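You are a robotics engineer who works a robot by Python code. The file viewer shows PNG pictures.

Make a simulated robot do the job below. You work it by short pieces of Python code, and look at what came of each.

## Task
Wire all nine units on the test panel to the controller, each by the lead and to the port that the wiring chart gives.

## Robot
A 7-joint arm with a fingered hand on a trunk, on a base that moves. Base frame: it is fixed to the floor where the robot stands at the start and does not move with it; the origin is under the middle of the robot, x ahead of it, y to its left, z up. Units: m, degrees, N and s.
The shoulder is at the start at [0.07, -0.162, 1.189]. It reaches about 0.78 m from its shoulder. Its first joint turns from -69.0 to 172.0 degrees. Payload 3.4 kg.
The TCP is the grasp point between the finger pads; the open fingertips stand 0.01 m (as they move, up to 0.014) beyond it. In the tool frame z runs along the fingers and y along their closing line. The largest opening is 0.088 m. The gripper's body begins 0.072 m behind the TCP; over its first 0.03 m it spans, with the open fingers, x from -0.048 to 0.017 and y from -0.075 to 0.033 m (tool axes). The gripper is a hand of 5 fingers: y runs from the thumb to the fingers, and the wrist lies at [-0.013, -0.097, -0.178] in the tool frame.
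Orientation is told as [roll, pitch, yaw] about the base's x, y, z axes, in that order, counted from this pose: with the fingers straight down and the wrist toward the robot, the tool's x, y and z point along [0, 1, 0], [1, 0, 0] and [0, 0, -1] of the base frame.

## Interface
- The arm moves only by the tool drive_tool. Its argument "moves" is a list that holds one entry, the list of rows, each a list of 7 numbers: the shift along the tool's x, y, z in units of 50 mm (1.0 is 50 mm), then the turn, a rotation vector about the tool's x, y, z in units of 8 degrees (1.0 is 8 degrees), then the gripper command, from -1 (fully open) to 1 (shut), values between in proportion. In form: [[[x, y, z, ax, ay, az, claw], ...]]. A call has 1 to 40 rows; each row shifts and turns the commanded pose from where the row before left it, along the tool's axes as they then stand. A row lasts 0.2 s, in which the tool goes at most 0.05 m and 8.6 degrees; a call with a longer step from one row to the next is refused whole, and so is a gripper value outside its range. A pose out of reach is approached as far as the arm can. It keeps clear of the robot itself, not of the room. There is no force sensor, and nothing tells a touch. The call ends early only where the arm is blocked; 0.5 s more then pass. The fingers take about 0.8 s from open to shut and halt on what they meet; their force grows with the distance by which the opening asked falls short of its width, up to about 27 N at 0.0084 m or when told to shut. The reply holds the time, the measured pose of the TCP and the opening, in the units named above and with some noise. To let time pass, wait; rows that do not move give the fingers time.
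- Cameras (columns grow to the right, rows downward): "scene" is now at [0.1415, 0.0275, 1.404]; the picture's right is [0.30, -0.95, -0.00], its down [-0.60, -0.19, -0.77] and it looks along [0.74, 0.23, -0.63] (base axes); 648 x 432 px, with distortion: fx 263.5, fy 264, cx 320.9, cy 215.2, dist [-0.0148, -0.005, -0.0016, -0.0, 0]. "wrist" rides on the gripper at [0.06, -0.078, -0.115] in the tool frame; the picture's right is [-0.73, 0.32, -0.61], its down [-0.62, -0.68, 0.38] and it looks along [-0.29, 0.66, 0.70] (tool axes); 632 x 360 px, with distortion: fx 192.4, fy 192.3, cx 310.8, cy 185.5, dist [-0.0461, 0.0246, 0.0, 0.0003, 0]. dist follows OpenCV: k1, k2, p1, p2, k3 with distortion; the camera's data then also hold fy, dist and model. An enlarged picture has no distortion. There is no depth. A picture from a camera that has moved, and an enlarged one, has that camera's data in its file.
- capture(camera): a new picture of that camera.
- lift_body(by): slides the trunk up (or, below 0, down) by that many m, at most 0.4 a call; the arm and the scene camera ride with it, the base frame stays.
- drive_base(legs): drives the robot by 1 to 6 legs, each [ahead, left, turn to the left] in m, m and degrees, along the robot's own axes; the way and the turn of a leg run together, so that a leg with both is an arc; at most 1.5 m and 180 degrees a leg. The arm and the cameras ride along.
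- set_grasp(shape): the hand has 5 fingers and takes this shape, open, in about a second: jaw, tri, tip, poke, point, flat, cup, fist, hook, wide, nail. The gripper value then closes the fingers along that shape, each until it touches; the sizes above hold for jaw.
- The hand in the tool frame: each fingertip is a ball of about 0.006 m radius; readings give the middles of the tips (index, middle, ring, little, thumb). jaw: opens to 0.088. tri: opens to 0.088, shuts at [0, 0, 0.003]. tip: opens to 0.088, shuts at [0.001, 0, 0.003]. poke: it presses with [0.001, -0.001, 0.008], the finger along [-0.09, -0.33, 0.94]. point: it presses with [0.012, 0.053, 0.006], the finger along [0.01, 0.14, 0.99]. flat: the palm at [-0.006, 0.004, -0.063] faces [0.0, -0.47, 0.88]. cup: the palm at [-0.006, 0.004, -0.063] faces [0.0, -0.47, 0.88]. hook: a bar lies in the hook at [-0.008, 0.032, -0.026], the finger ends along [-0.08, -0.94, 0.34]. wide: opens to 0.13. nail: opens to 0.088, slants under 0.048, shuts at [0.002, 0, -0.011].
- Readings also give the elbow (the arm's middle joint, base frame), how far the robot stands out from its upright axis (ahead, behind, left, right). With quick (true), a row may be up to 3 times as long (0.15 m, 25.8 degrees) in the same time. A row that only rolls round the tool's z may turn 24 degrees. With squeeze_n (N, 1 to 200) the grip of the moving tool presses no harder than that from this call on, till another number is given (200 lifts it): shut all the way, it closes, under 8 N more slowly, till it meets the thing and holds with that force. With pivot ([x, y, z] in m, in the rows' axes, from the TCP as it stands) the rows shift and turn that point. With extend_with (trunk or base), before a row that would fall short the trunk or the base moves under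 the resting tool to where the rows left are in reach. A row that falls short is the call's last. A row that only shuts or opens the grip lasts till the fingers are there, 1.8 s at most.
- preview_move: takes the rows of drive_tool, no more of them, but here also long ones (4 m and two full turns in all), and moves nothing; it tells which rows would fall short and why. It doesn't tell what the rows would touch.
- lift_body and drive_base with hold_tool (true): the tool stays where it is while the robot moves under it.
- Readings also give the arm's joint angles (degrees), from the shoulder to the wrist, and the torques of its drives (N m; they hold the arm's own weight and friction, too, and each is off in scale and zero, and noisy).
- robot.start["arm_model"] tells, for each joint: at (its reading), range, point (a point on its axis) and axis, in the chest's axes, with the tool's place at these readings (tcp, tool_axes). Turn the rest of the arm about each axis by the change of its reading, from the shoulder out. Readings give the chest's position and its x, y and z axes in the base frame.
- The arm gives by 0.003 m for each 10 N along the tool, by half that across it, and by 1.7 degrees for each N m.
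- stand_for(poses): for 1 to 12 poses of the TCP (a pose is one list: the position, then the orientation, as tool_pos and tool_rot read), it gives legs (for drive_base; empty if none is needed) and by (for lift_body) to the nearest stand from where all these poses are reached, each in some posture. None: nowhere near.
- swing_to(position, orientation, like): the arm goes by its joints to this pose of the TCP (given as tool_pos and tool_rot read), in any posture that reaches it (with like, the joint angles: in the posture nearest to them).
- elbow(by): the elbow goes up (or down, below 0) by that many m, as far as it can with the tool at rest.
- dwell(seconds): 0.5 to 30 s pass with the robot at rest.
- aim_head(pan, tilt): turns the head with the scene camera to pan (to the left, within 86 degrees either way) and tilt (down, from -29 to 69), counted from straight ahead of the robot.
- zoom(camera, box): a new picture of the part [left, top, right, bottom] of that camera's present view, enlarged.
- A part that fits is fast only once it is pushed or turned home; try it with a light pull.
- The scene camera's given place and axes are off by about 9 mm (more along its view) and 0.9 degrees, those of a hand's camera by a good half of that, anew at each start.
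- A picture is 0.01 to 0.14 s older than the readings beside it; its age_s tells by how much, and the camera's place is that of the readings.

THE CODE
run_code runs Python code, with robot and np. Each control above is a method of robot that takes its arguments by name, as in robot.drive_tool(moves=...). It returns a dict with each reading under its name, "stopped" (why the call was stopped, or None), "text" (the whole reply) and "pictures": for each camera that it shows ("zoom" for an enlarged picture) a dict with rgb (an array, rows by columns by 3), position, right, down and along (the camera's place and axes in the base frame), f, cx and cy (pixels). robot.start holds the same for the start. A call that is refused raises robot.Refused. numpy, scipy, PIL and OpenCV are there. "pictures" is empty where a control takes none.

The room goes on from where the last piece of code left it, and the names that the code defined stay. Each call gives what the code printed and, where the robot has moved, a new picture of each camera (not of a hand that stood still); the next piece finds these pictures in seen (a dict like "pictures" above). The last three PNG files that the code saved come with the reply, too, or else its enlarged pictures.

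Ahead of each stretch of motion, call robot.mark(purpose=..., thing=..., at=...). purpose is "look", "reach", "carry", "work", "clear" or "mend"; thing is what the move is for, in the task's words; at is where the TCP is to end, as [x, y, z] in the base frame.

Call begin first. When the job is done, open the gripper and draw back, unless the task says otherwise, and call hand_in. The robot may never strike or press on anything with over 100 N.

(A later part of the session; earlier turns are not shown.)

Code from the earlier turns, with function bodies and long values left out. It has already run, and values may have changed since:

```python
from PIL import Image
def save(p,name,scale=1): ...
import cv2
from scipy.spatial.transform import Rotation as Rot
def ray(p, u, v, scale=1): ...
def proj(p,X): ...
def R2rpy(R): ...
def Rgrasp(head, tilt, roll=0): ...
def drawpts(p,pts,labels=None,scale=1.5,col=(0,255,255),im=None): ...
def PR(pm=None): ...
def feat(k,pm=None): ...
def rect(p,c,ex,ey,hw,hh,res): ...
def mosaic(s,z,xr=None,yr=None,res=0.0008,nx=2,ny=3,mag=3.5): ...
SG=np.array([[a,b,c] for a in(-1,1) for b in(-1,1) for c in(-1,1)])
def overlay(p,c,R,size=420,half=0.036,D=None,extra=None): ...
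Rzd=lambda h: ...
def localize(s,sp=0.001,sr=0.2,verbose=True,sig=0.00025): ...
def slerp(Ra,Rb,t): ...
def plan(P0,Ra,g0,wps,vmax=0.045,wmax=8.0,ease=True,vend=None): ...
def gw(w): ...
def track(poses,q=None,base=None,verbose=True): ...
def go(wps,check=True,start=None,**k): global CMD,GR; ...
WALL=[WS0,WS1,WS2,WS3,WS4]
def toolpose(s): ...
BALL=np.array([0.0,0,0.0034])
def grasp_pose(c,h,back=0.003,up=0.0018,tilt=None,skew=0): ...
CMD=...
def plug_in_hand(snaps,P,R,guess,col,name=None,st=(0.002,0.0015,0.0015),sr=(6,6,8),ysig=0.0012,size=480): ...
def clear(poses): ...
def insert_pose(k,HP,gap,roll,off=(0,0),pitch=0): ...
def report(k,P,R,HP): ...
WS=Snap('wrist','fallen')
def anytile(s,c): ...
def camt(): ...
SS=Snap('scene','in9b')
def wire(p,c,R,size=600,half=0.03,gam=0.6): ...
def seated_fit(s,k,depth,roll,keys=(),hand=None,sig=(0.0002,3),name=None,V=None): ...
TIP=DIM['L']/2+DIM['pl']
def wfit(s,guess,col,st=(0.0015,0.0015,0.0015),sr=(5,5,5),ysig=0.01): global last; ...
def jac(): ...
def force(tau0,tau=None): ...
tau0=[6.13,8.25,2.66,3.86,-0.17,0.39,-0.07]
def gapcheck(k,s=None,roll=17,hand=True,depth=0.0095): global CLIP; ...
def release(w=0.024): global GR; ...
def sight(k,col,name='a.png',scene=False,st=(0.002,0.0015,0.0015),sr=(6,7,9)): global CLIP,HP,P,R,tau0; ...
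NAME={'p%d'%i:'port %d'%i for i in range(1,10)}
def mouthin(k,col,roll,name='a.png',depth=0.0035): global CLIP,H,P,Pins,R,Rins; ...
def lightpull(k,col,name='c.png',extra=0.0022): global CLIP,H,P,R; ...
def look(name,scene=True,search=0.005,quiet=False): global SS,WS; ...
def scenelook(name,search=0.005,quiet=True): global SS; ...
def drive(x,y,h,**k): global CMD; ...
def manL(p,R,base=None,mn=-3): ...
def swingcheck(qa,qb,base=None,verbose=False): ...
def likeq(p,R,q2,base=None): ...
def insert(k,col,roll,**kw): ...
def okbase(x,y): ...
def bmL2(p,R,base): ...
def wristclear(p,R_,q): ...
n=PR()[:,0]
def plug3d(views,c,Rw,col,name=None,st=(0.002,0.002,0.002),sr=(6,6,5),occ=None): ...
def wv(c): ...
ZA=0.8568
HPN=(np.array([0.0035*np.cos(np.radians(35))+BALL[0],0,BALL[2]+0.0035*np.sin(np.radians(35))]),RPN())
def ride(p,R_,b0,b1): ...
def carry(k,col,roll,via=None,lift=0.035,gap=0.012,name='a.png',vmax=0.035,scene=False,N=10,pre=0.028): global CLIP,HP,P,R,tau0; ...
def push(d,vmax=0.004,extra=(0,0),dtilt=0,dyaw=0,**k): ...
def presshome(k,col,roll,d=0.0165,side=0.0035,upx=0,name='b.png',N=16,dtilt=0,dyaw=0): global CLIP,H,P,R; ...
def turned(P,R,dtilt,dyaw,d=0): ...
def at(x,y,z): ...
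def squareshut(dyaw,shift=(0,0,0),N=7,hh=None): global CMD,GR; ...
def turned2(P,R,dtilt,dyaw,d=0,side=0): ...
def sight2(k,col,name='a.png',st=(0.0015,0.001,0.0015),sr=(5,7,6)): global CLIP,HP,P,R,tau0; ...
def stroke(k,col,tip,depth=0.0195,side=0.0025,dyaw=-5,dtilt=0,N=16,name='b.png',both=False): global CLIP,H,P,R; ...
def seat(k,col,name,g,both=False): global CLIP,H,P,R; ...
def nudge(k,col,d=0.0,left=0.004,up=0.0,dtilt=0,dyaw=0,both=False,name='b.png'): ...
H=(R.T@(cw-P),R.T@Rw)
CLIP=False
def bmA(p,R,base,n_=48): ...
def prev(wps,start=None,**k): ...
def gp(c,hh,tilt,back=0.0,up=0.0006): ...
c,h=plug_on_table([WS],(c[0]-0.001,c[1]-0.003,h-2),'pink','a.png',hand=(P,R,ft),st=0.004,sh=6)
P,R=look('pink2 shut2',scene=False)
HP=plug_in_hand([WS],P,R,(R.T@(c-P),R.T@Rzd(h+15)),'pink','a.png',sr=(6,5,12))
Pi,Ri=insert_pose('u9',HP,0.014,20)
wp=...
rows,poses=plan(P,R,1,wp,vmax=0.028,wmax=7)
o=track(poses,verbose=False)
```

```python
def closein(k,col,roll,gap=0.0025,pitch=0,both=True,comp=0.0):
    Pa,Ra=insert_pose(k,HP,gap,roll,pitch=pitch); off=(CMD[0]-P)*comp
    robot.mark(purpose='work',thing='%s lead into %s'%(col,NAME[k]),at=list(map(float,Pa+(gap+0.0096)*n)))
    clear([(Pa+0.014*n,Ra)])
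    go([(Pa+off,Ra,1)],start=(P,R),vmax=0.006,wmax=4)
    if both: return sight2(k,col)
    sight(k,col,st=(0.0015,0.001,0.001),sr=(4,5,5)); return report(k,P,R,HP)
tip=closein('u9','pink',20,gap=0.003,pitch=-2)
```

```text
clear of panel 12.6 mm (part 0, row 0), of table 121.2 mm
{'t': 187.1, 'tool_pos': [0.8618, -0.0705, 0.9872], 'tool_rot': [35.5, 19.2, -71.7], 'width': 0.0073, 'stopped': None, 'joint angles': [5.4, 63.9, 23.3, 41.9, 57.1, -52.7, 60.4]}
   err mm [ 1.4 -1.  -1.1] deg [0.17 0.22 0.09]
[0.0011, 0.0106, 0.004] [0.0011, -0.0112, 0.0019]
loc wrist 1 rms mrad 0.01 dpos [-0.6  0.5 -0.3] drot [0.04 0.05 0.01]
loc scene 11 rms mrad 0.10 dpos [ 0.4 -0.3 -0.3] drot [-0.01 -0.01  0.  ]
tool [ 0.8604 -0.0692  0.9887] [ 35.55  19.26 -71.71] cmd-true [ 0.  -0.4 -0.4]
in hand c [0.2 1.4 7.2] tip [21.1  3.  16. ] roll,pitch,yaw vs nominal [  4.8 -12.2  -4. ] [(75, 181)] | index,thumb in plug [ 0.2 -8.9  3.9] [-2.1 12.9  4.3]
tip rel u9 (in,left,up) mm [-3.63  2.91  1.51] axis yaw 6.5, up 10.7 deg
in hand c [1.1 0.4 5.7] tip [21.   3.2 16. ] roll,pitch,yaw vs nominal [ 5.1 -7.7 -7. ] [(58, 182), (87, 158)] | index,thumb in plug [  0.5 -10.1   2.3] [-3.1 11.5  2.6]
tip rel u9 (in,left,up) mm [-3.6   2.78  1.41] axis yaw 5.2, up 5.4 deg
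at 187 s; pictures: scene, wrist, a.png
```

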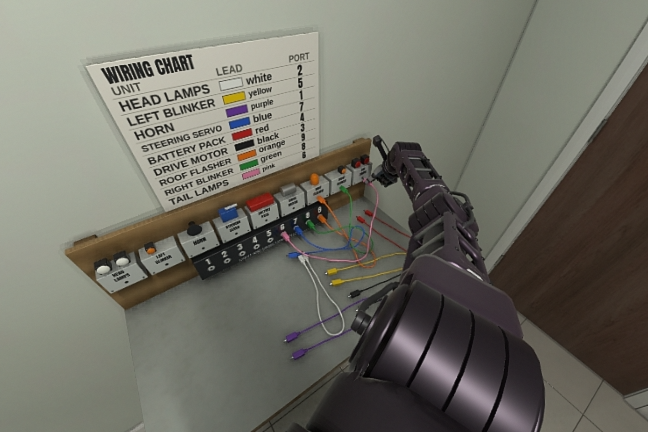

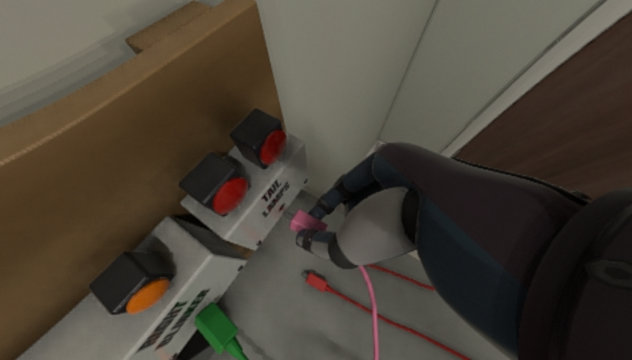

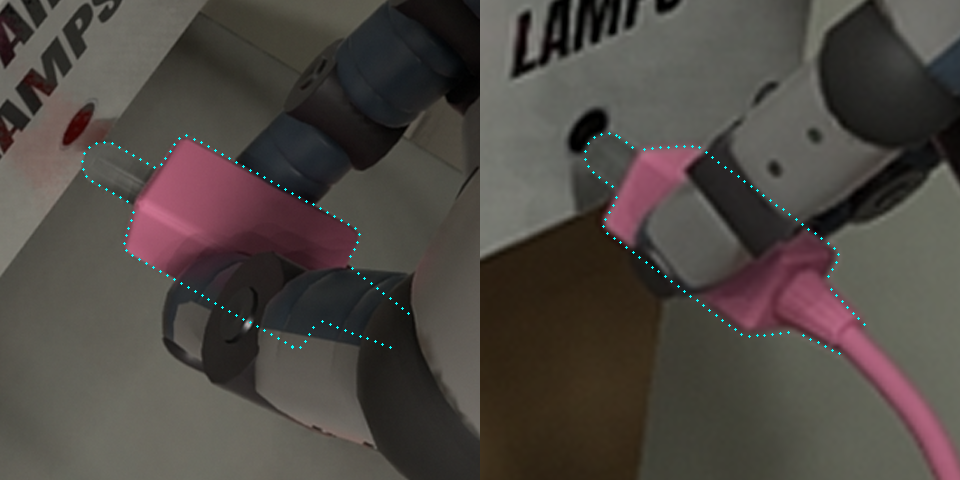

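```python
tip=closein('u9','pink',20,gap=0.002,pitch=-2)
```

```text
clear of panel 12.9 mm (part 0, row 0), of table 124.5 mm
{'t': 188.0, 'tool_pos': [0.8634, -0.0687, 0.9878], 'tool_rot': [32.0, 19.3, -78.1], 'width': 0.0076, 'stopped': None, 'joint angles': [7.4, 64.6, 19.2, 43.8, 51.0, -55.7, 70.8]}
   err mm [ 1.5  0.7 -1. ] deg [-0.25 -0.14  0.05]
[0.0011, 0.0106, 0.004] [0.0011, -0.0112, 0.0019]
wrist: no features
loc scene 12 rms mrad 0.10 dpos [ 0.3 -0.2 -0.2] drot [-0.02 -0.01 -0.  ]
tool [ 0.8609 -0.0704  0.9883] [ 31.95  19.27 -78.17] cmd-true [1.1 1.  0.6]
in hand c [-0.2  1.6  7.6] tip [20.2  3.5 17.4] roll,pitch,yaw vs nominal [ 3.4 -9.3 -4.8] [(66, 179)] | index,thumb in plug [ 0.3 -8.8  4.2] [-2.4 12.9  5.1]
tip rel u9 (in,left,up) mm [-3.19 -0.71 -2.19] axis yaw 1.6, up 4.4 deg
in hand c [0.1 1.3 7.1] tip [20.9  2.7 16.1] roll,pitch,yaw vs nominal [  1.8 -11.4  -3.6] [(61, 180), (38, 157)] | index,thumb in plug [ 0.2 -9.3  3.4] [-2.  12.5  4.9]
tip rel u9 (in,left,up) mm [-3.29 -0.42 -0.59] axis yaw 2.0, up 6.7 deg
at 188 s; pictures: scene, wrist, a.png
```

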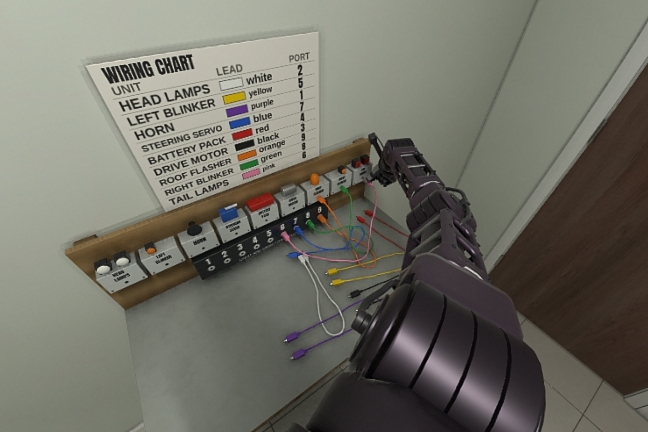

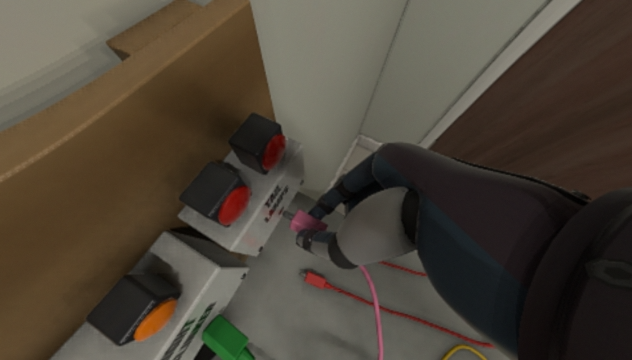

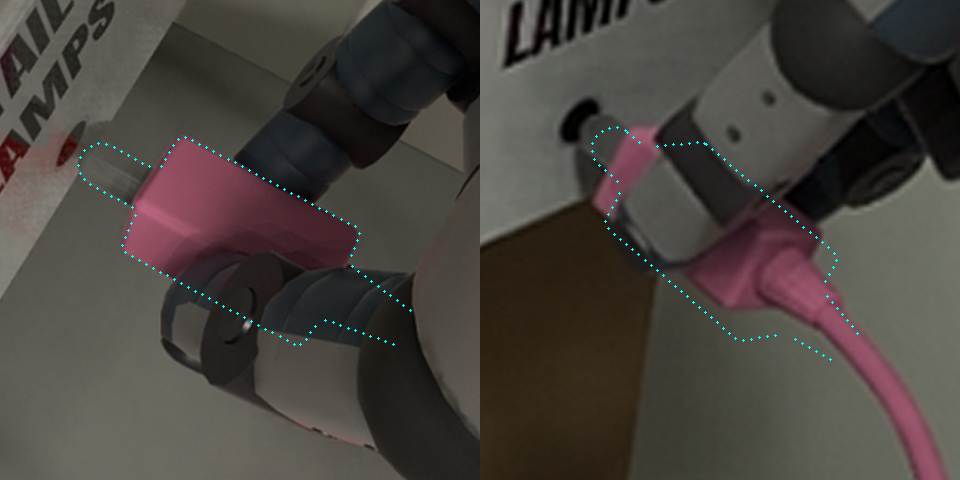

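```python
p=WS.tile(feat('u9')+0.012*SG,2,6); im=np.clip(255*(p['rgb']/255.)**0.6,0,255).astype(np.uint8); Image.fromarray(drawpts(dict(p,rgb=im),np.array([feat('u9')]),None,1.5)).save('b.png'); print(proj(p,feat('u9')),p['rgb'].shape)
```

```text
[[318.2288 174.3425]] (357, 632, 3)
at 188 s; pictures: b.png
```

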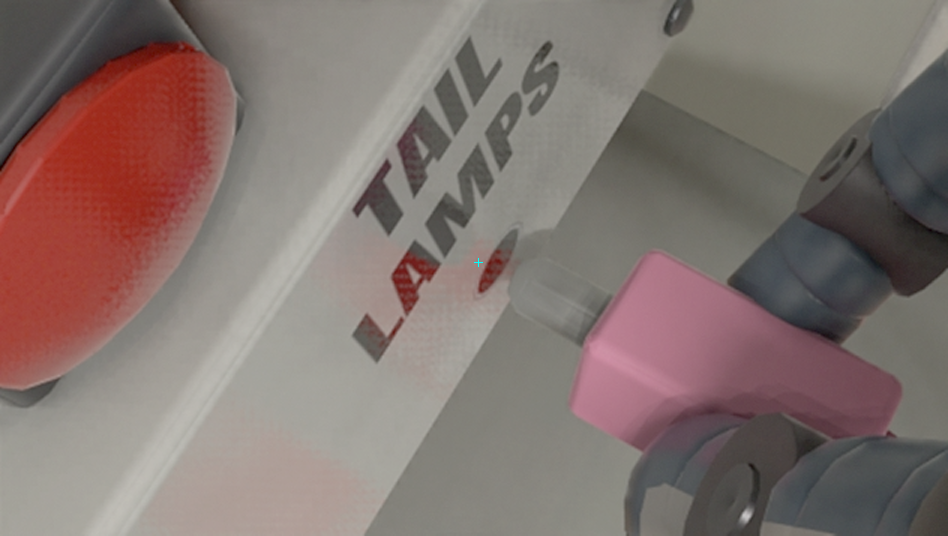

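```python
def manual(s,k,p,u,v,scale=1.5):
    global P,R
    o,d=ray(p,u,v,scale); c_=d@np.stack([p['right'],p['down'],p['along']],1); s.obs[k]=c_[:2]/c_[2]; localize(s,0.0009,0.12); P,R=toolpose(s); print('tool',P,'cmd-true',np.round((CMD[0]-P)*1e3,1))
manual(WS,'u9',p,499,262)
HP=plug_in_hand([WS,SS],P,R,HP,'pink','a.png',(0.0015,0.001,0.0015),(5,6,5)); tip=report('u9',P,R,HP)
```

```text
loc wrist 1 rms mrad 0.01 dpos [1.4 1.  0.2] drot [ 0.03 -0.05  0.02]
tool [ 0.8624 -0.0693  0.9884] cmd-true [-0.5 -0.1  0.4]
in hand c [ 1.3 -0.6  4.1] tip [21.   2.3 14.9] roll,pitch,yaw vs nominal [ 2.  -6.3 -7.6] [(62, 181), (80, 147)] | index,thumb in plug [  1.2 -11.2   0.3] [-2.6 10.4  1.6]
tip rel u9 (in,left,up) mm [-2.19  0.4   0.76] axis yaw -0.1, up 0.6 deg
at 188 s; pictures: a.png
```

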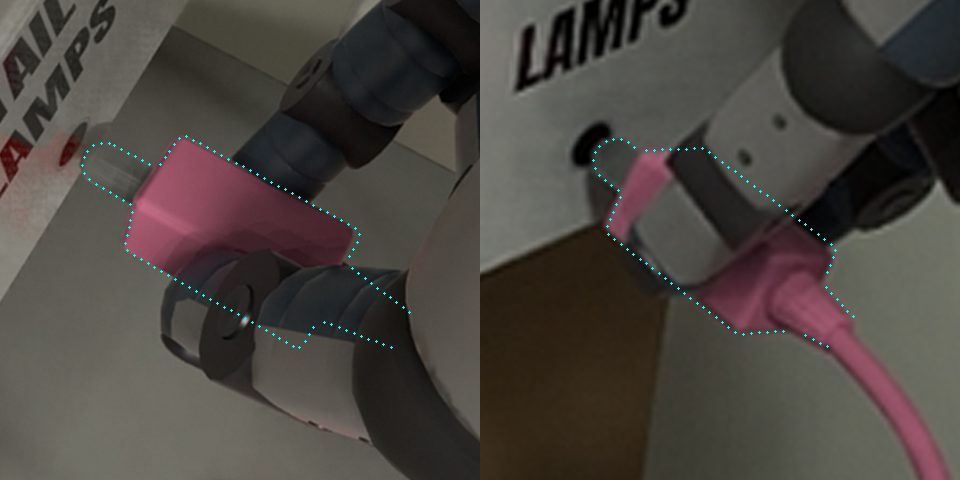

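```python
def stroke(k,col,tip,depth=0.019,side=0.002,left=0.004,dyaw=-5,dtilt=2,N=16,name='b.png',both=False):
    """from a sighted stand-off: into the mouth, then home; levels the plug on the way"""
    global P,R,H,CLIP
    Rn=PR(); ax=Rn.T@R@HP[1][:,0]; L=(HP[0]+HP[1][:,0]*TIP-BALL)@HP[1][:,0]
    c0=Rn@np.array([max(-tip[0]-0.001,0.0004),-tip[1],-tip[2]])
    c1=Rn@np.array([-tip[0]+0.003,-tip[1],-tip[2]]); c2=c1+Rn@np.array([depth-0.003,ax[1]*L+left,ax[2]*L])
    Pa,Ra=CMD[0]+c1,CMD[1]; Pb,Rb=turned2(CMD[0]+c2,CMD[1],dtilt,dyaw,0,side)
    Pm=Pa+Rn@np.array([0.003,ax[1]*L*0.8+0.0003,ax[2]*L*0.8])
    robot.mark(purpose='work',thing='%s lead into %s'%(col,NAME[k]),at=list(map(float,P+c1+0.0066*n)))
    clear([turned2(P+c1+0.010*n,R,dtilt,dyaw)])
    go([(CMD[0]+c0,Ra,1),(Pa,Ra,1),(Pm,Ra,1),(Pb,Rb,1)],start=CMD,vmax=0.0035,wmax=3,squeeze_n=N)
    F=force(tau0); print(last['fingertips'][0],last['fingertips'][4],'force',F)
    return seat(k,col,name,(HP[0]-HP[1][:,0]*0.002,HP[1]),both),F
tip,F=stroke('u9','pink',tip,both=True)
```

```text
clear of panel 14.2 mm (part 0, row 0), of table 123.3 mm
{'t': 190.2, 'tool_pos': [0.8784, -0.0665, 0.9899], 'tool_rot': [31.8, 19.2, -83.7], 'width': 0.0061, 'stopped': None, 'joint angles': [18.1, 63.5, 11.7, 39.4, 43.8, -56.1, 77.7]}
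   err mm [-4.2 -4.1  0.9] deg [-0.3   0.26 -0.11]
[0.0002, 0.011, 0.004] [0.0009, -0.0075, 0.0019] force [14.1  2.6 -3.2]
wrist: no features
loc scene 11 rms mrad 0.11 dpos [ 0.3 -0.2 -0.3] drot [-0.01 -0.01 -0.  ]
tool [ 0.877  -0.0664  0.9897] [ 31.76  19.1  -83.86] cmd-true [ 5.6  3.9 -0.7]
in hand c [-2.4  2.1  4.6] tip [17.7  2.4 15.1] roll,pitch,yaw vs nominal [-2.7 -7.3 -0.9] [(50, 145)] | index,thumb in plug [ 2.2 -8.9  1.3] [1.5 9.4 4.4]
in hand c [-1.9  1.5  3.6] tip [18.2  1.8 14. ] roll,pitch,yaw vs nominal [-3.5 -7.8 -0.9] [(45, 144), (55, 128)] | index,thumb in plug [ 2.2 -9.5  0. ] [1.6 8.8 3.4]
tip rel u9 (in,left,up) mm [9.74 0.47 1.5 ] axis yaw 0.1, up 4.0 deg
tip rel u9 (in,left,up) mm [9.78 0.3  0.63] axis yaw 0.1, up 4.0 deg
at 190 s; pictures: scene, wrist, b.png
```

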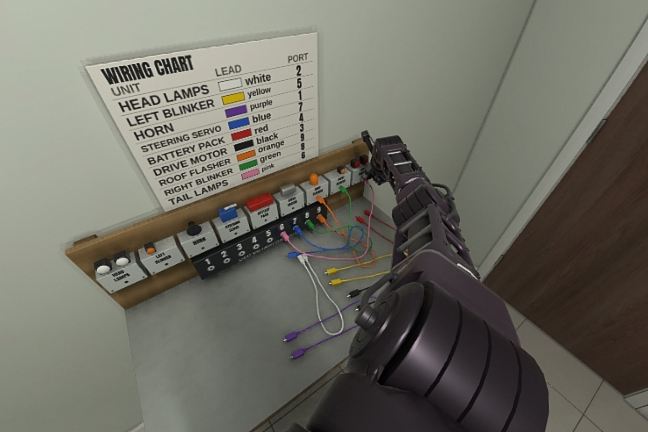

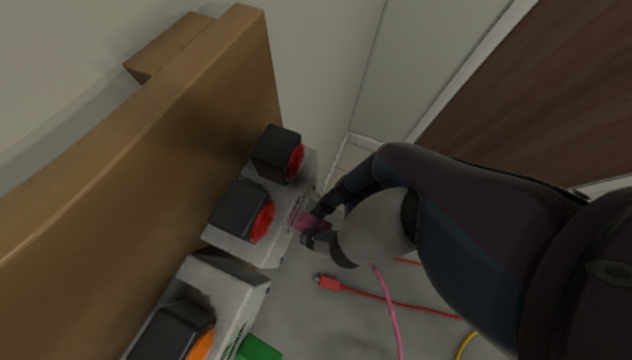

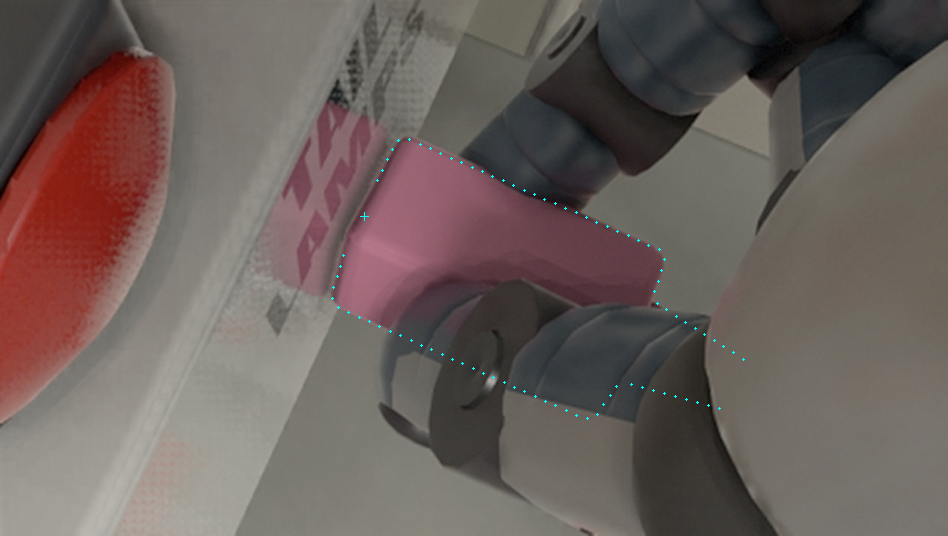

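```python
def lightpull(k,col,name='c.png',back=0.0045,both=False):
    global P,R,H,CLIP
    e=PR().T@(CMD[0]-P)
    robot.mark(purpose='work',thing='%s plug in %s, light pull'%(col,NAME[k]),at=list(map(float,P-0.003*n)))
    push(-(e[0]+back),vmax=0.006,extra=(-e[1]-0.001,-e[2])); F=force(tau0); print('pull force',F,last['fingertips'][0],last['fingertips'][4])
    seat(k,col,name,(H[0]+H[1][:,0]*0.002,H[1]),both); return F
F=lightpull('u9','pink',both=True)
```

```text
{'t': 191.0, 'tool_pos': [0.8742, -0.0671, 0.9892], 'tool_rot': [32.2, 19.1, -83.4], 'width': 0.0053, 'stopped': None, 'joint angles': [12.9, 63.9, 14.8, 42.7, 45.4, -56.2, 78.6]}
   err mm [ 1.6  0.6 -0.5] deg [-0.36 -0.13  0.06]
pull force [-0.9  0.8 -1. ] [0.0002, 0.011, 0.004] [0.0019, -0.0101, 0.002]
wrist: no features
loc scene 11 rms mrad 0.09 dpos [ 0.3 -0.2 -0.2] drot [-0.01 -0.01 -0.  ]
tool [ 0.8747 -0.0665  0.9893] [ 32.13  19.01 -83.41] cmd-true [-2.1 -1.1  0.5]
in hand c [-0.2  1.8  5.9] tip [19.8  3.2 16.4] roll,pitch,yaw vs nominal [ 3.8 -7.2 -3.5] [(47, 147)] | index,thumb in plug [ 0.  -9.1  2.4] [-0.7 12.1  3.7]
in hand c [0.4 0.8 4.5] tip [19.3  3.5 16.7] roll,pitch,yaw vs nominal [ 6.1 -2.1 -6.9] [(42, 149), (52, 123)] | index,thumb in plug [  0.8 -10.1   1.3] [-1.4 11.   1.8]
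tip rel u9 (in,left,up) mm [ 9.88 -0.3  -1.03] axis yaw -3.4, up -3.0 deg
tip rel u9 (in,left,up) mm [ 9.85 -0.22 -0.58] axis yaw -3.4, up -3.0 deg
at 191 s; pictures: scene, wrist, c.png
```

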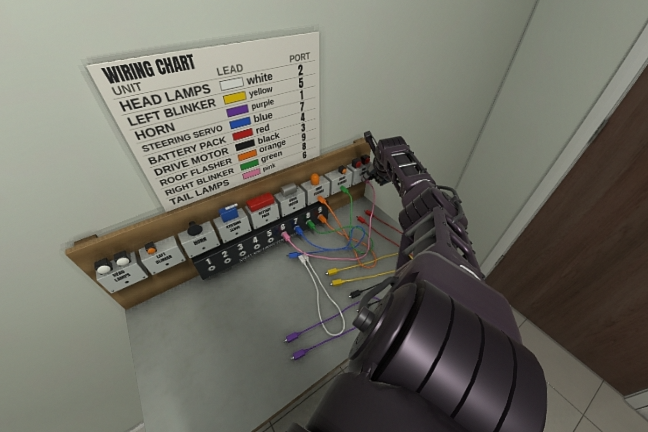

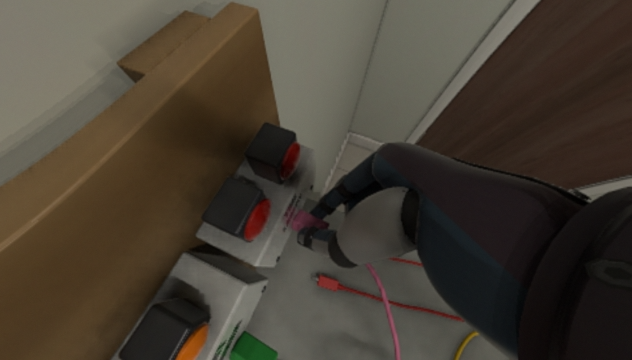

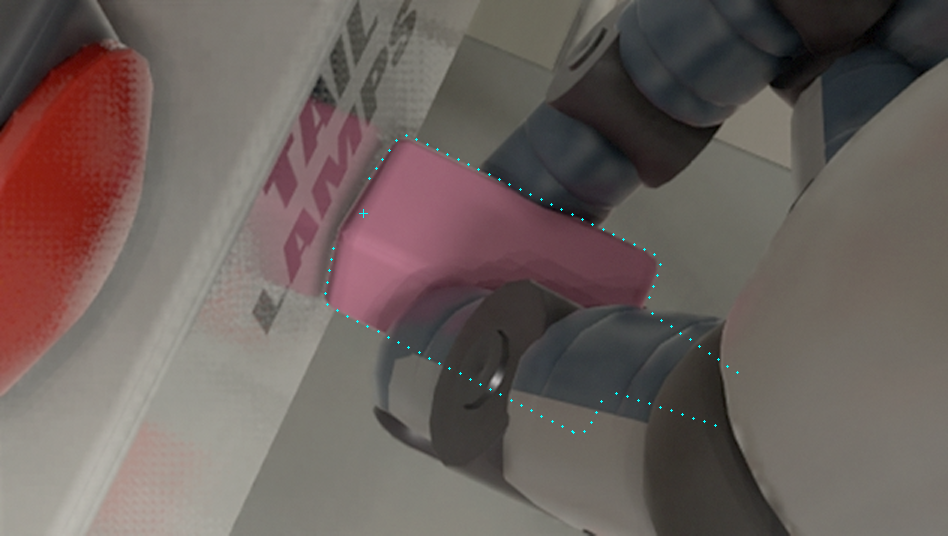

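```python
push(-0.002,vmax=0.006); print('pull force',force(tau0),last['fingertips'][0],last['fingertips'][4]); seat('u9','pink','c.png',H,True)
T2={'wl':grasp_pose([0.788,0.218,ZA],0,tilt=35),'wl_':grasp_pose([0.745,0.215,ZA+0.03],0,tilt=35),'pu1':grasp_pose([0.62,0.36,ZA],80,tilt=35),'pu2':grasp_pose([0.56,0.347,ZA],87,tilt=35)}
for k in ('p2','p1'): T2[k]=insert_pose(k,HPN,-0.02,20); T2[k+'_']=insert_pose(k,HPN,0.02,20)
for k in ('u3','u1'): T2[k]=insert_pose(k,HPN,-0.02,50); T2[k+'_']=insert_pose(k,HPN,0.02,50)
print(list(T2))
for b in [(0.223,0.65,30),(0.223,0.68,30),(0.223,0.71,30),(0.223,0.68,40),(0.223,0.71,40),(0.223,0.71,20),(0.223,0.76,30),(0.18,0.68,30),(0.18,0.76,30)]:
    print(b,[round(bmL2(*x,(*b,1.3))[0]) for x in T2.values()])
```

```text
{'t': 191.7, 'tool_pos': [0.8734, -0.0671, 0.988], 'tool_rot': [32.1, 19.2, -83.6], 'width': 0.0065, 'stopped': None, 'joint angles': [11.2, 64.0, 15.7, 43.8, 45.6, -56.4, 79.3]}
   err mm [ 2.8  0.7 -1.7] deg [-0.27 -0.02 -0.11]
pull force [-0.9  1.   0.6] [0.0044, 0.0104, 0.0037] [0.0027, -0.01, 0.002]
wrist: no features
loc scene 11 rms mrad 0.10 dpos [ 0.3 -0.4 -0.3] drot [-0.01 -0.01 -0.01]
tool [ 0.8715 -0.0674  0.988 ] [ 32.14  19.18 -83.56] cmd-true [-0.9 -0.4  1.8]
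in hand c [1.3 0.7 6.1] tip [21.   3.5 17.1] roll,pitch,yaw vs nominal [ 7.  -5.9 -7.3] [(48, 149)] | index,thumb in plug [ 2.7 -9.   4.6] [-2.1 10.9  3.1]
in hand c [ 2.  -0.4  4.5] tip [21.6  2.4 15.4] roll,pitch,yaw vs nominal [ 4.7 -6.  -7.2] [(41, 148), (41, 121)] | index,thumb in plug [  3.1 -10.3   2.6] [-1.8  9.6  1.9]
tip rel u9 (in,left,up) mm [ 7.86 -0.75  0.27] axis yaw -5.1, up 0.7 deg
tip rel u9 (in,left,up) mm [ 7.87 -0.78  0.11] axis yaw -5.1, up 0.7 deg
['wl', 'wl_', 'pu1', 'pu2', 'p2', 'p2_', 'p1', 'p1_', 'u3', 'u3_', 'u1', 'u1_']
(0.223, 0.65, 30) [37, 35, 28, 21, 24, 21, 14, 9, 27, 24, 6, 2]
(0.223, 0.68, 30) [42, 36, 27, 20, 28, 25, 22, 19, 32, 26, 9, 5]
(0.223, 0.71, 30) [46, 36, 26, 19, 32, 27, 26, 23, 31, 24, 12, 9]
(0.223, 0.68, 40) [43, 33, 23, 17, 31, 24, 32, 27, 21, 18, 11, 6]
(0.223, 0.71, 40) [44, 35, 22, 15, 30, 24, 31, 25, 20, 17, 13, 10]
(0.223, 0.71, 20) [42, 37, 30, 23, 24, 21, 18, 14, 36, 32, 11, 8]
(0.223, 0.76, 30) [33, 40, 23, 17, 33, 29, 32, 26, 31, 24, 17, 15]
(0.18, 0.68, 30) [44, 42, 30, 23, 34, 29, 26, 22, 38, 33, 13, 9]
(0.18, 0.76, 30) [-99, 42, 27, 20, 38, 34, 37, 32, 45, 31, 21, 18]
at 192 s; pictures: scene, wrist, c.png
```

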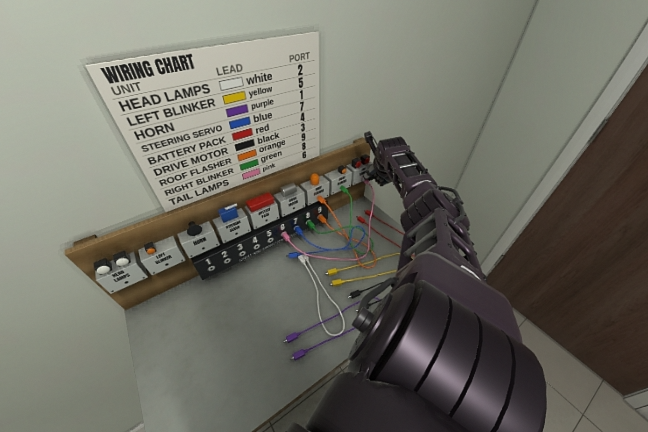

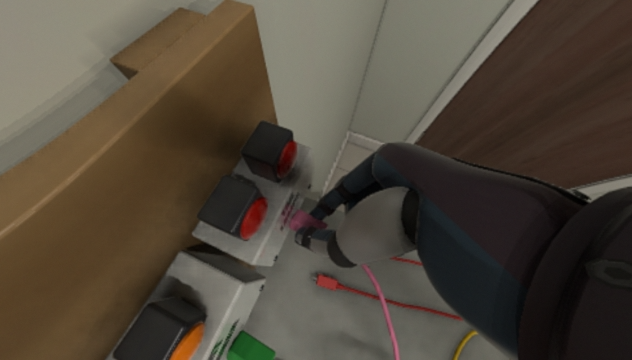

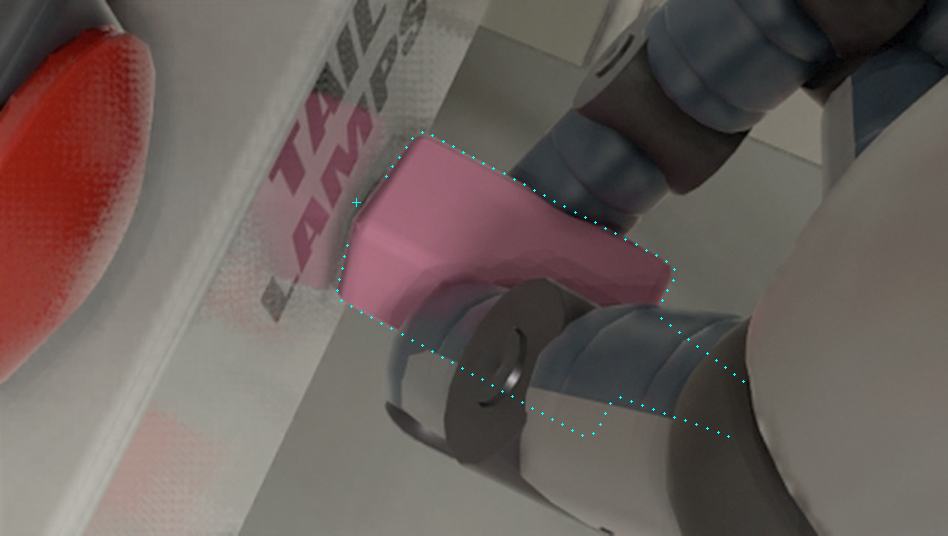

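```python
def zoomat(s,X,half=0.015,size=600,gam=0.6):
    p=s.tile(X+half*SG,2,6); pxm=p['f']/((X-p['position'])@p['along']); uv=proj(p,X)[0]; k=size/(2*half*pxm)
    A=np.array([[k,0,size/2-k*uv[0]],[0,k,size/2-k*uv[1]]]); im=cv2.warpAffine(p['rgb'],A,(size,size),flags=cv2.INTER_CUBIC)
    return np.clip(255*(im/255.)**gam,0,255).astype(np.uint8)
X=feat('u9')-0.004*n
old=[s for s in WALL if s.name=='pink home u9']
ims=[]
for s in old[-3:]:
    p=anytile(s,X); pxm=p['f']/((X-p['position'])@p['along']); uv=proj(p,X)[0]; k=450/(2*0.014*pxm)
    A=np.array([[k,0,225-k*uv[0]],[0,k,225-k*uv[1]]]); ims.append(np.clip(255*(cv2.warpAffine(p['rgb'],A,(450,450),flags=cv2.INTER_CUBIC)/255.)**0.6,0,255).astype(np.uint8))
Image.fromarray(np.hstack(ims)).save('a.png')
Image.fromarray(zoomat(SS,feat('u9')-0.015*n,0.025)).save('b.png')
cw,Rw,d=gapcheck('u9',s=SS,roll=22)
```

```text
u9 depth,left,up [ 9.79  0.   -0.  ] roll,pitch,yaw [26.6 -0.4 -4.5] {} [(52, 120)]
at 192 s; pictures: a.png, b.png
```

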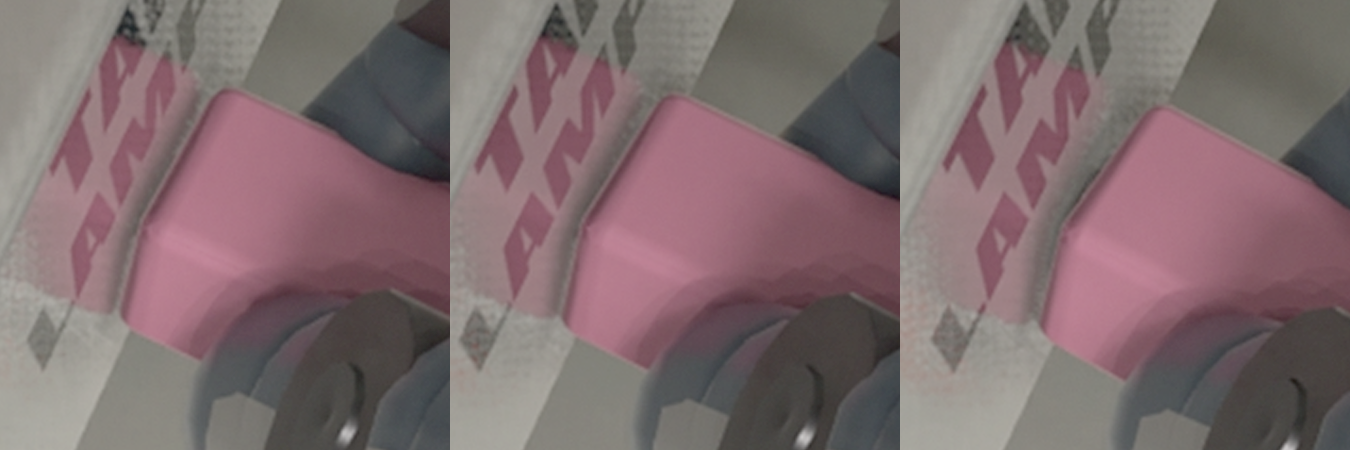

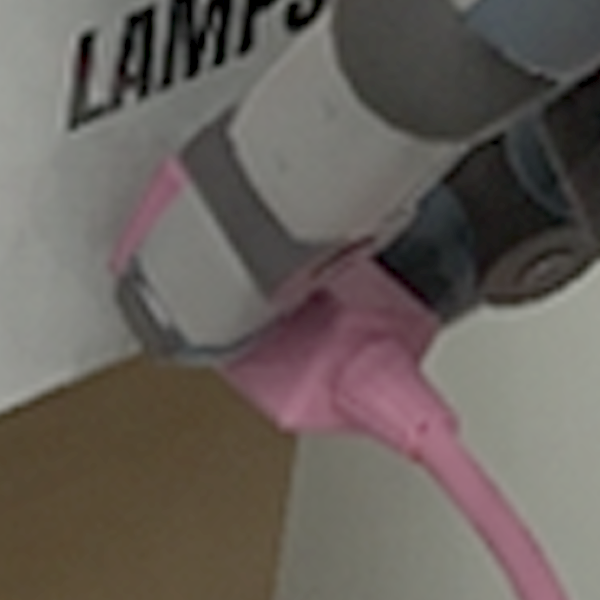

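```python
b0=last['robot x, y, heading']; b1=(0.223,0.73,30)
Ph,Rh=np.array([0.765,0.235,1.035]),Rgrasp(10,42,12); Pq,Rq=ride(Ph,Rh,b1,b0); print(Pq,R2rpy(Rq))
P1=P-0.03*R[:,2]-0.015*n
wp=[(P1,R,gw(0.022)),(Pq,Rq,gw(0.02))]
poses=prev(wp,vmax=0.04,wmax=7.5); clear(poses); clear([ride(Pq,Rq,b0,np.array(b0)+(np.array(b1)-b0)*s) for s in np.linspace(0,1,8)])
robot.mark(purpose='clear',thing='pink plug in TAIL LAMPS',at=list(map(float,Pq)))
release(0.022); go(wp,start=(P,R),vmax=0.04,wmax=7.5)
scenelook('after u9',0.006,False)
for k in ('u9','u8','u7','p9','p8','p7','p6'):
    best=None
    try: gapcheck(k,s=SS,roll=25 if k[0]=='u' else 10,hand=False)
    except Exception as e: print(k,e)
save(SS.tile(np.array([feat('u9')-0.05*n,feat('u7'),feat('p6')-0.04*n,[0.68,0,ZA]]),6,4),'a.png',1.8)
Image.fromarray(mosaic(SS,ZA,(0.5,0.92),(-0.17,0.45),0.0006)).save('b.png')
```

```text
[ 0.7258 -0.1032  1.035 ] [ 42.   12.  -85.2]
6 every row is in reach

clear of panel 33.4 mm (part 0, row 0), of table 136.3 mm
clear of panel 109.3 mm (part 0, row 7), of table 165.8 mm
{'t': 193.2, 'tool_pos': [0.8716, -0.068, 0.9892], 'tool_rot': [32.1, 19.1, -83.6], 'width': 0.0241, 'stopped': None, 'joint angles': [11.1, 64.0, 15.8, 43.9, 45.6, -56.4, 79.3]}
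{'t': 195.5, 'tool_pos': [0.7271, -0.1039, 1.0359], 'tool_rot': [42.0, 12.0, -85.0], 'width': 0.0189, 'stopped': None, 'joint angles': [-38.4, 44.1, 65.6, 89.7, 39.5, -60.9, 88.0]}
   err mm [ 1.3 -0.7  0.9] deg [0.  0.  0.2]
loc scene 11 rms mrad 0.10 dpos [ 0.3 -0.2 -0.3] drot [-0.02 -0.01  0.  ]
u9 depth,left,up [ 7.96  0.06 -0.05] roll,pitch,yaw [31.9  3.6 -7.8] {} [(108, 118)]
u8 depth,left,up [ 9.27  0.01 -0.01] roll,pitch,yaw [44.8  2.8 -5. ] {} [(102, 118)]
u7 depth,left,up [ 9.68 -0.01  0.  ] roll,pitch,yaw [40.8  1.3  0.1] {} [(115, 119)]
p9 depth,left,up [ 9.39 -0.03  0.01] roll,pitch,yaw [25.6  0.3 -0.5] {} [(119, 121)]
p8 depth,left,up [ 9.39  0.09 -0.04] roll,pitch,yaw [ 7.5 -0.1 -0.9] {} [(120, 121)]
p7 depth,left,up [ 9.27  0.11 -0.05] roll,pitch,yaw [20.6  0.4 -1.2] {} [(114, 121)]
p6 depth,left,up [ 9.5   0.13 -0.04] roll,pitch,yaw [ 6.6 -0.5  0.1] {} [(109, 121)]
at 196 s; pictures: scene, wrist, a.png, b.png
```

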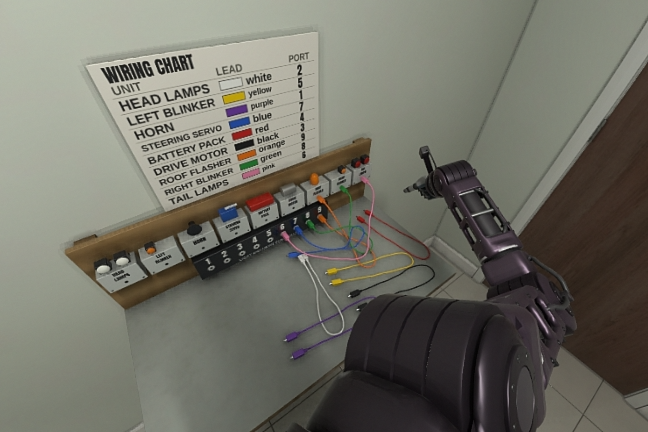

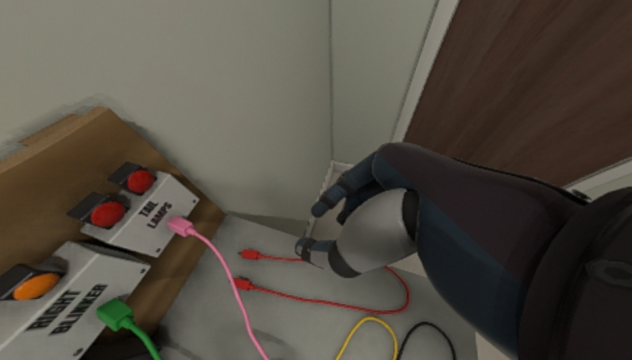

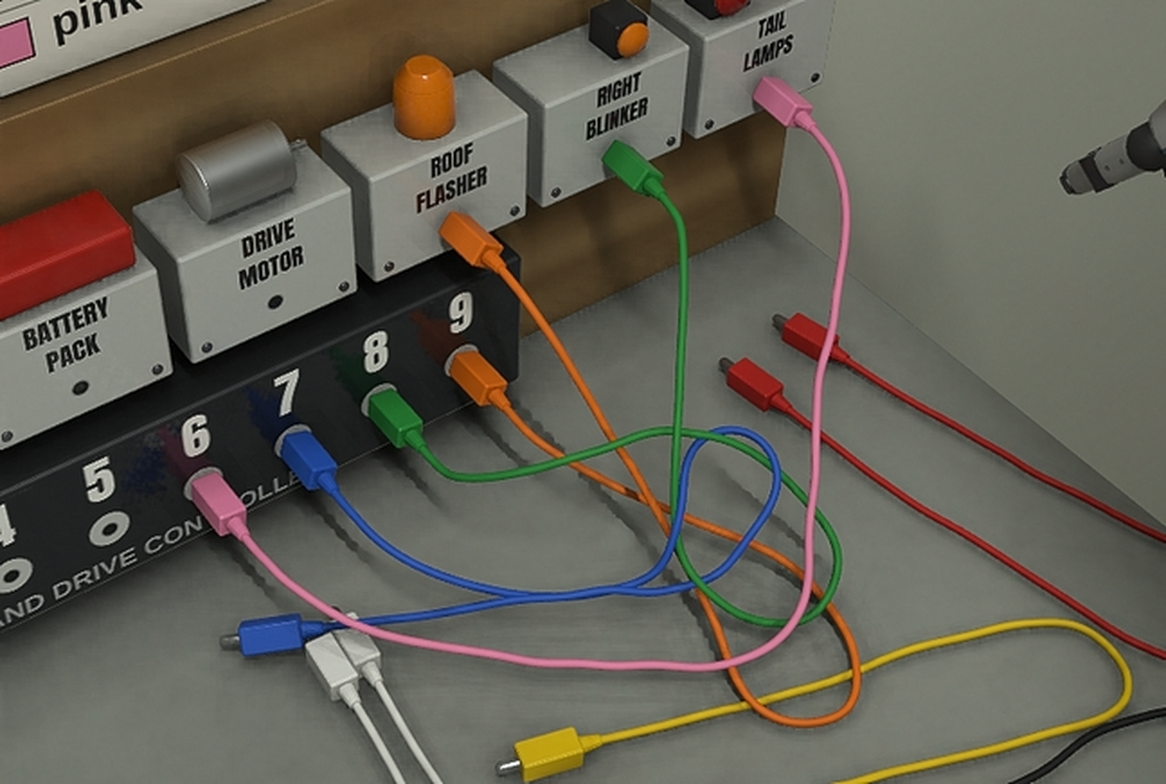

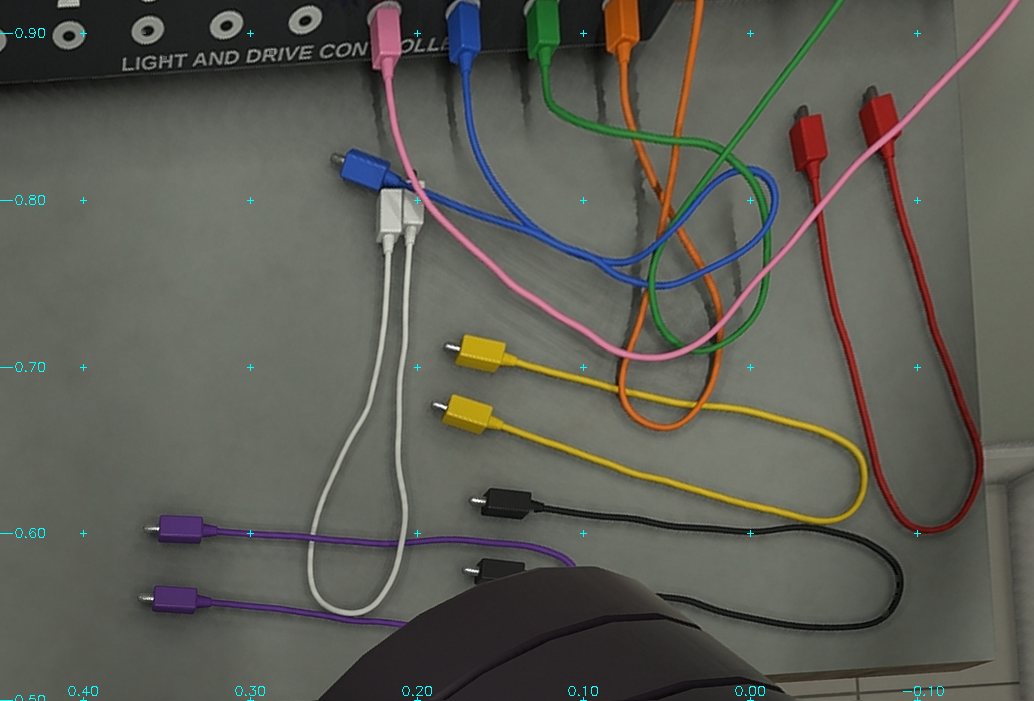

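```python
P,R=look('check u9',scene=False); print(WS.obs.keys())
ims=[]
for k in ('u9','u8'):
    X=feat(k)-0.012*n
    V=[WS.tile(X+0.022*SG,2),SS.tile(X+0.022*SG,2)]
    CLIP=True; (cw,Rw),D,x,V=seated_fit(WS,k,0.009,35,(),None,sig=(0.0005,6),V=V); CLIP=False
    ims.append(np.hstack([zoomat(WS,X,0.025,500),zoomat(SS,X,0.025,500),overlay(V[0],cw,Rw,500,0.025)]))
Image.fromarray(np.vstack(ims)).save('a.png')
```

```text
wrist: no features
tool [ 0.7265 -0.1027  1.038 ] [ 41.88  11.93 -85.16] cmd-true [-0.7 -0.5 -3. ]
dict_keys([])
u9 depth,left,up [11.22  0.84  0.23] roll,pitch,yaw [28.1  0.9 -4.1] {} [(99, 125), (99, 122)]
u8 depth,left,up [11.21 -0.78 -0.86] roll,pitch,yaw [44.6 -1.4 -2.3] {} [(49, 136), (107, 122)]
at 196 s; pictures: a.png
```

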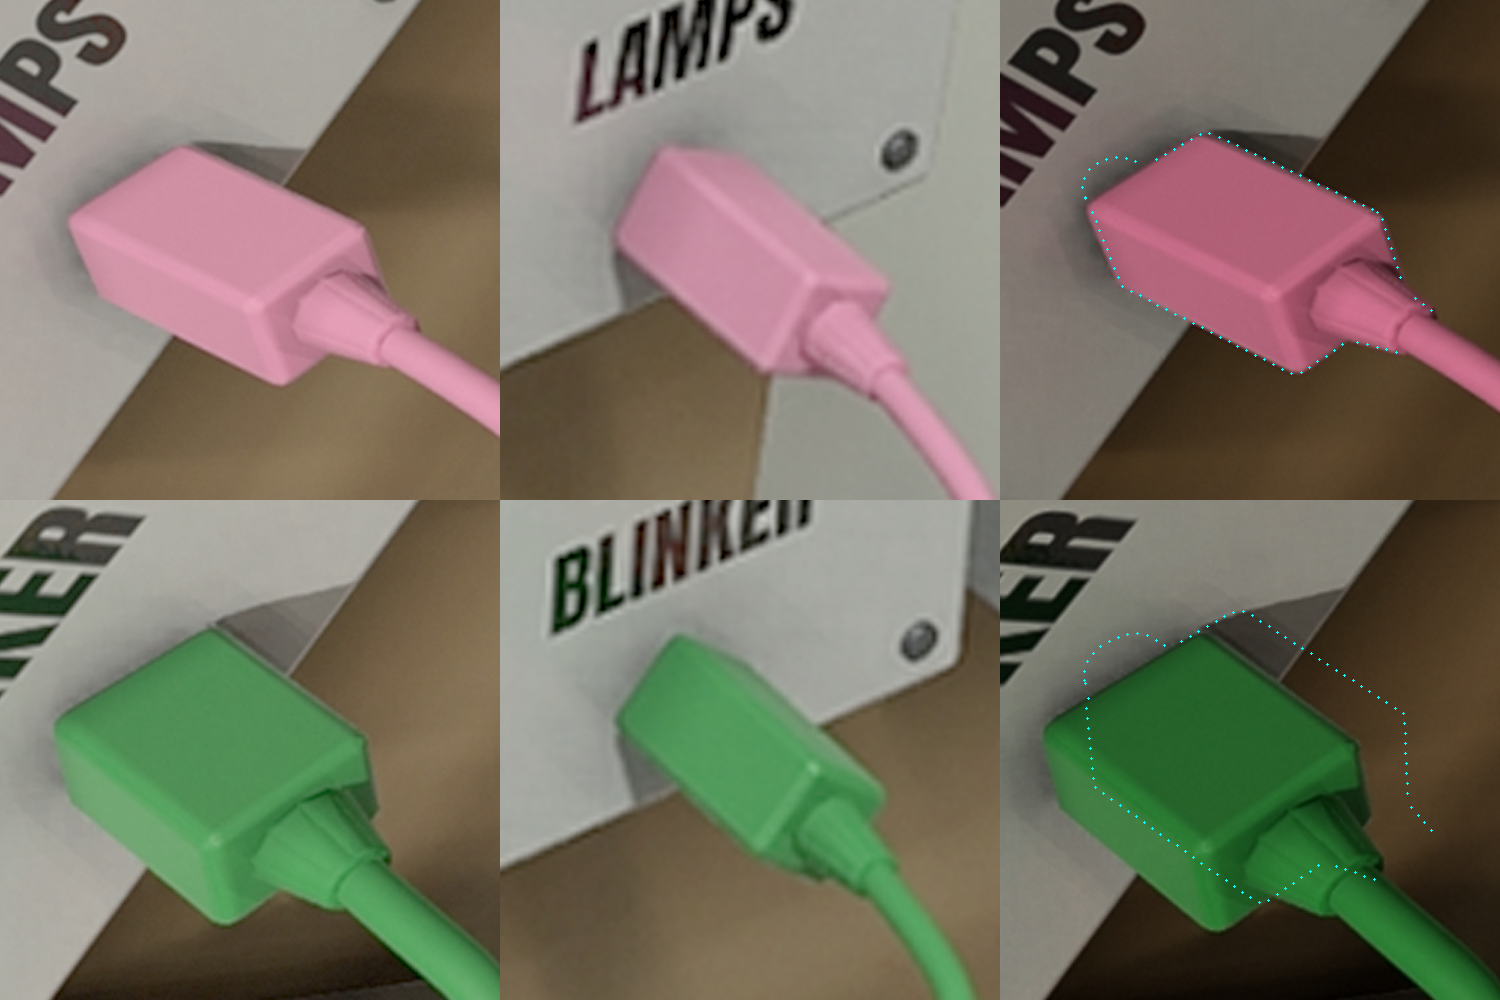

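```python
ims=[]
for k,roll in (('u9',28),('u8',44),('u7',41)):
    Rw=PR()@Rot.from_euler('x',roll,degrees=True).as_matrix(); cw=feat(k)+n*(0.0096-TIP)
    v=SS.tile(cw+0.022*SG,2); ims.append(wire(v,cw,Rw,480,0.022))
Image.fromarray(np.hstack(ims)).save('a.png')
Rn=PR(); res=0.0002
a=[rect(s.tile(np.array([feat(k)+Rn@[0,y,z] for y in (-0.045,0.045) for z in (-0.02,0.03)]),2,5),feat(k),-Rn[:,1],-Rn[:,2],0.045,0.03,res) for k in ('u8','u9') for s in (SS,WS)]
Image.fromarray(np.vstack([np.hstack([a[0],a[2]]),np.hstack([a[1],a[3]])])).resize((1353,903)).save('b.png'); print(a[0].shape)
```

```text
(301, 451, 3)
at 196 s; pictures: a.png, b.png
```

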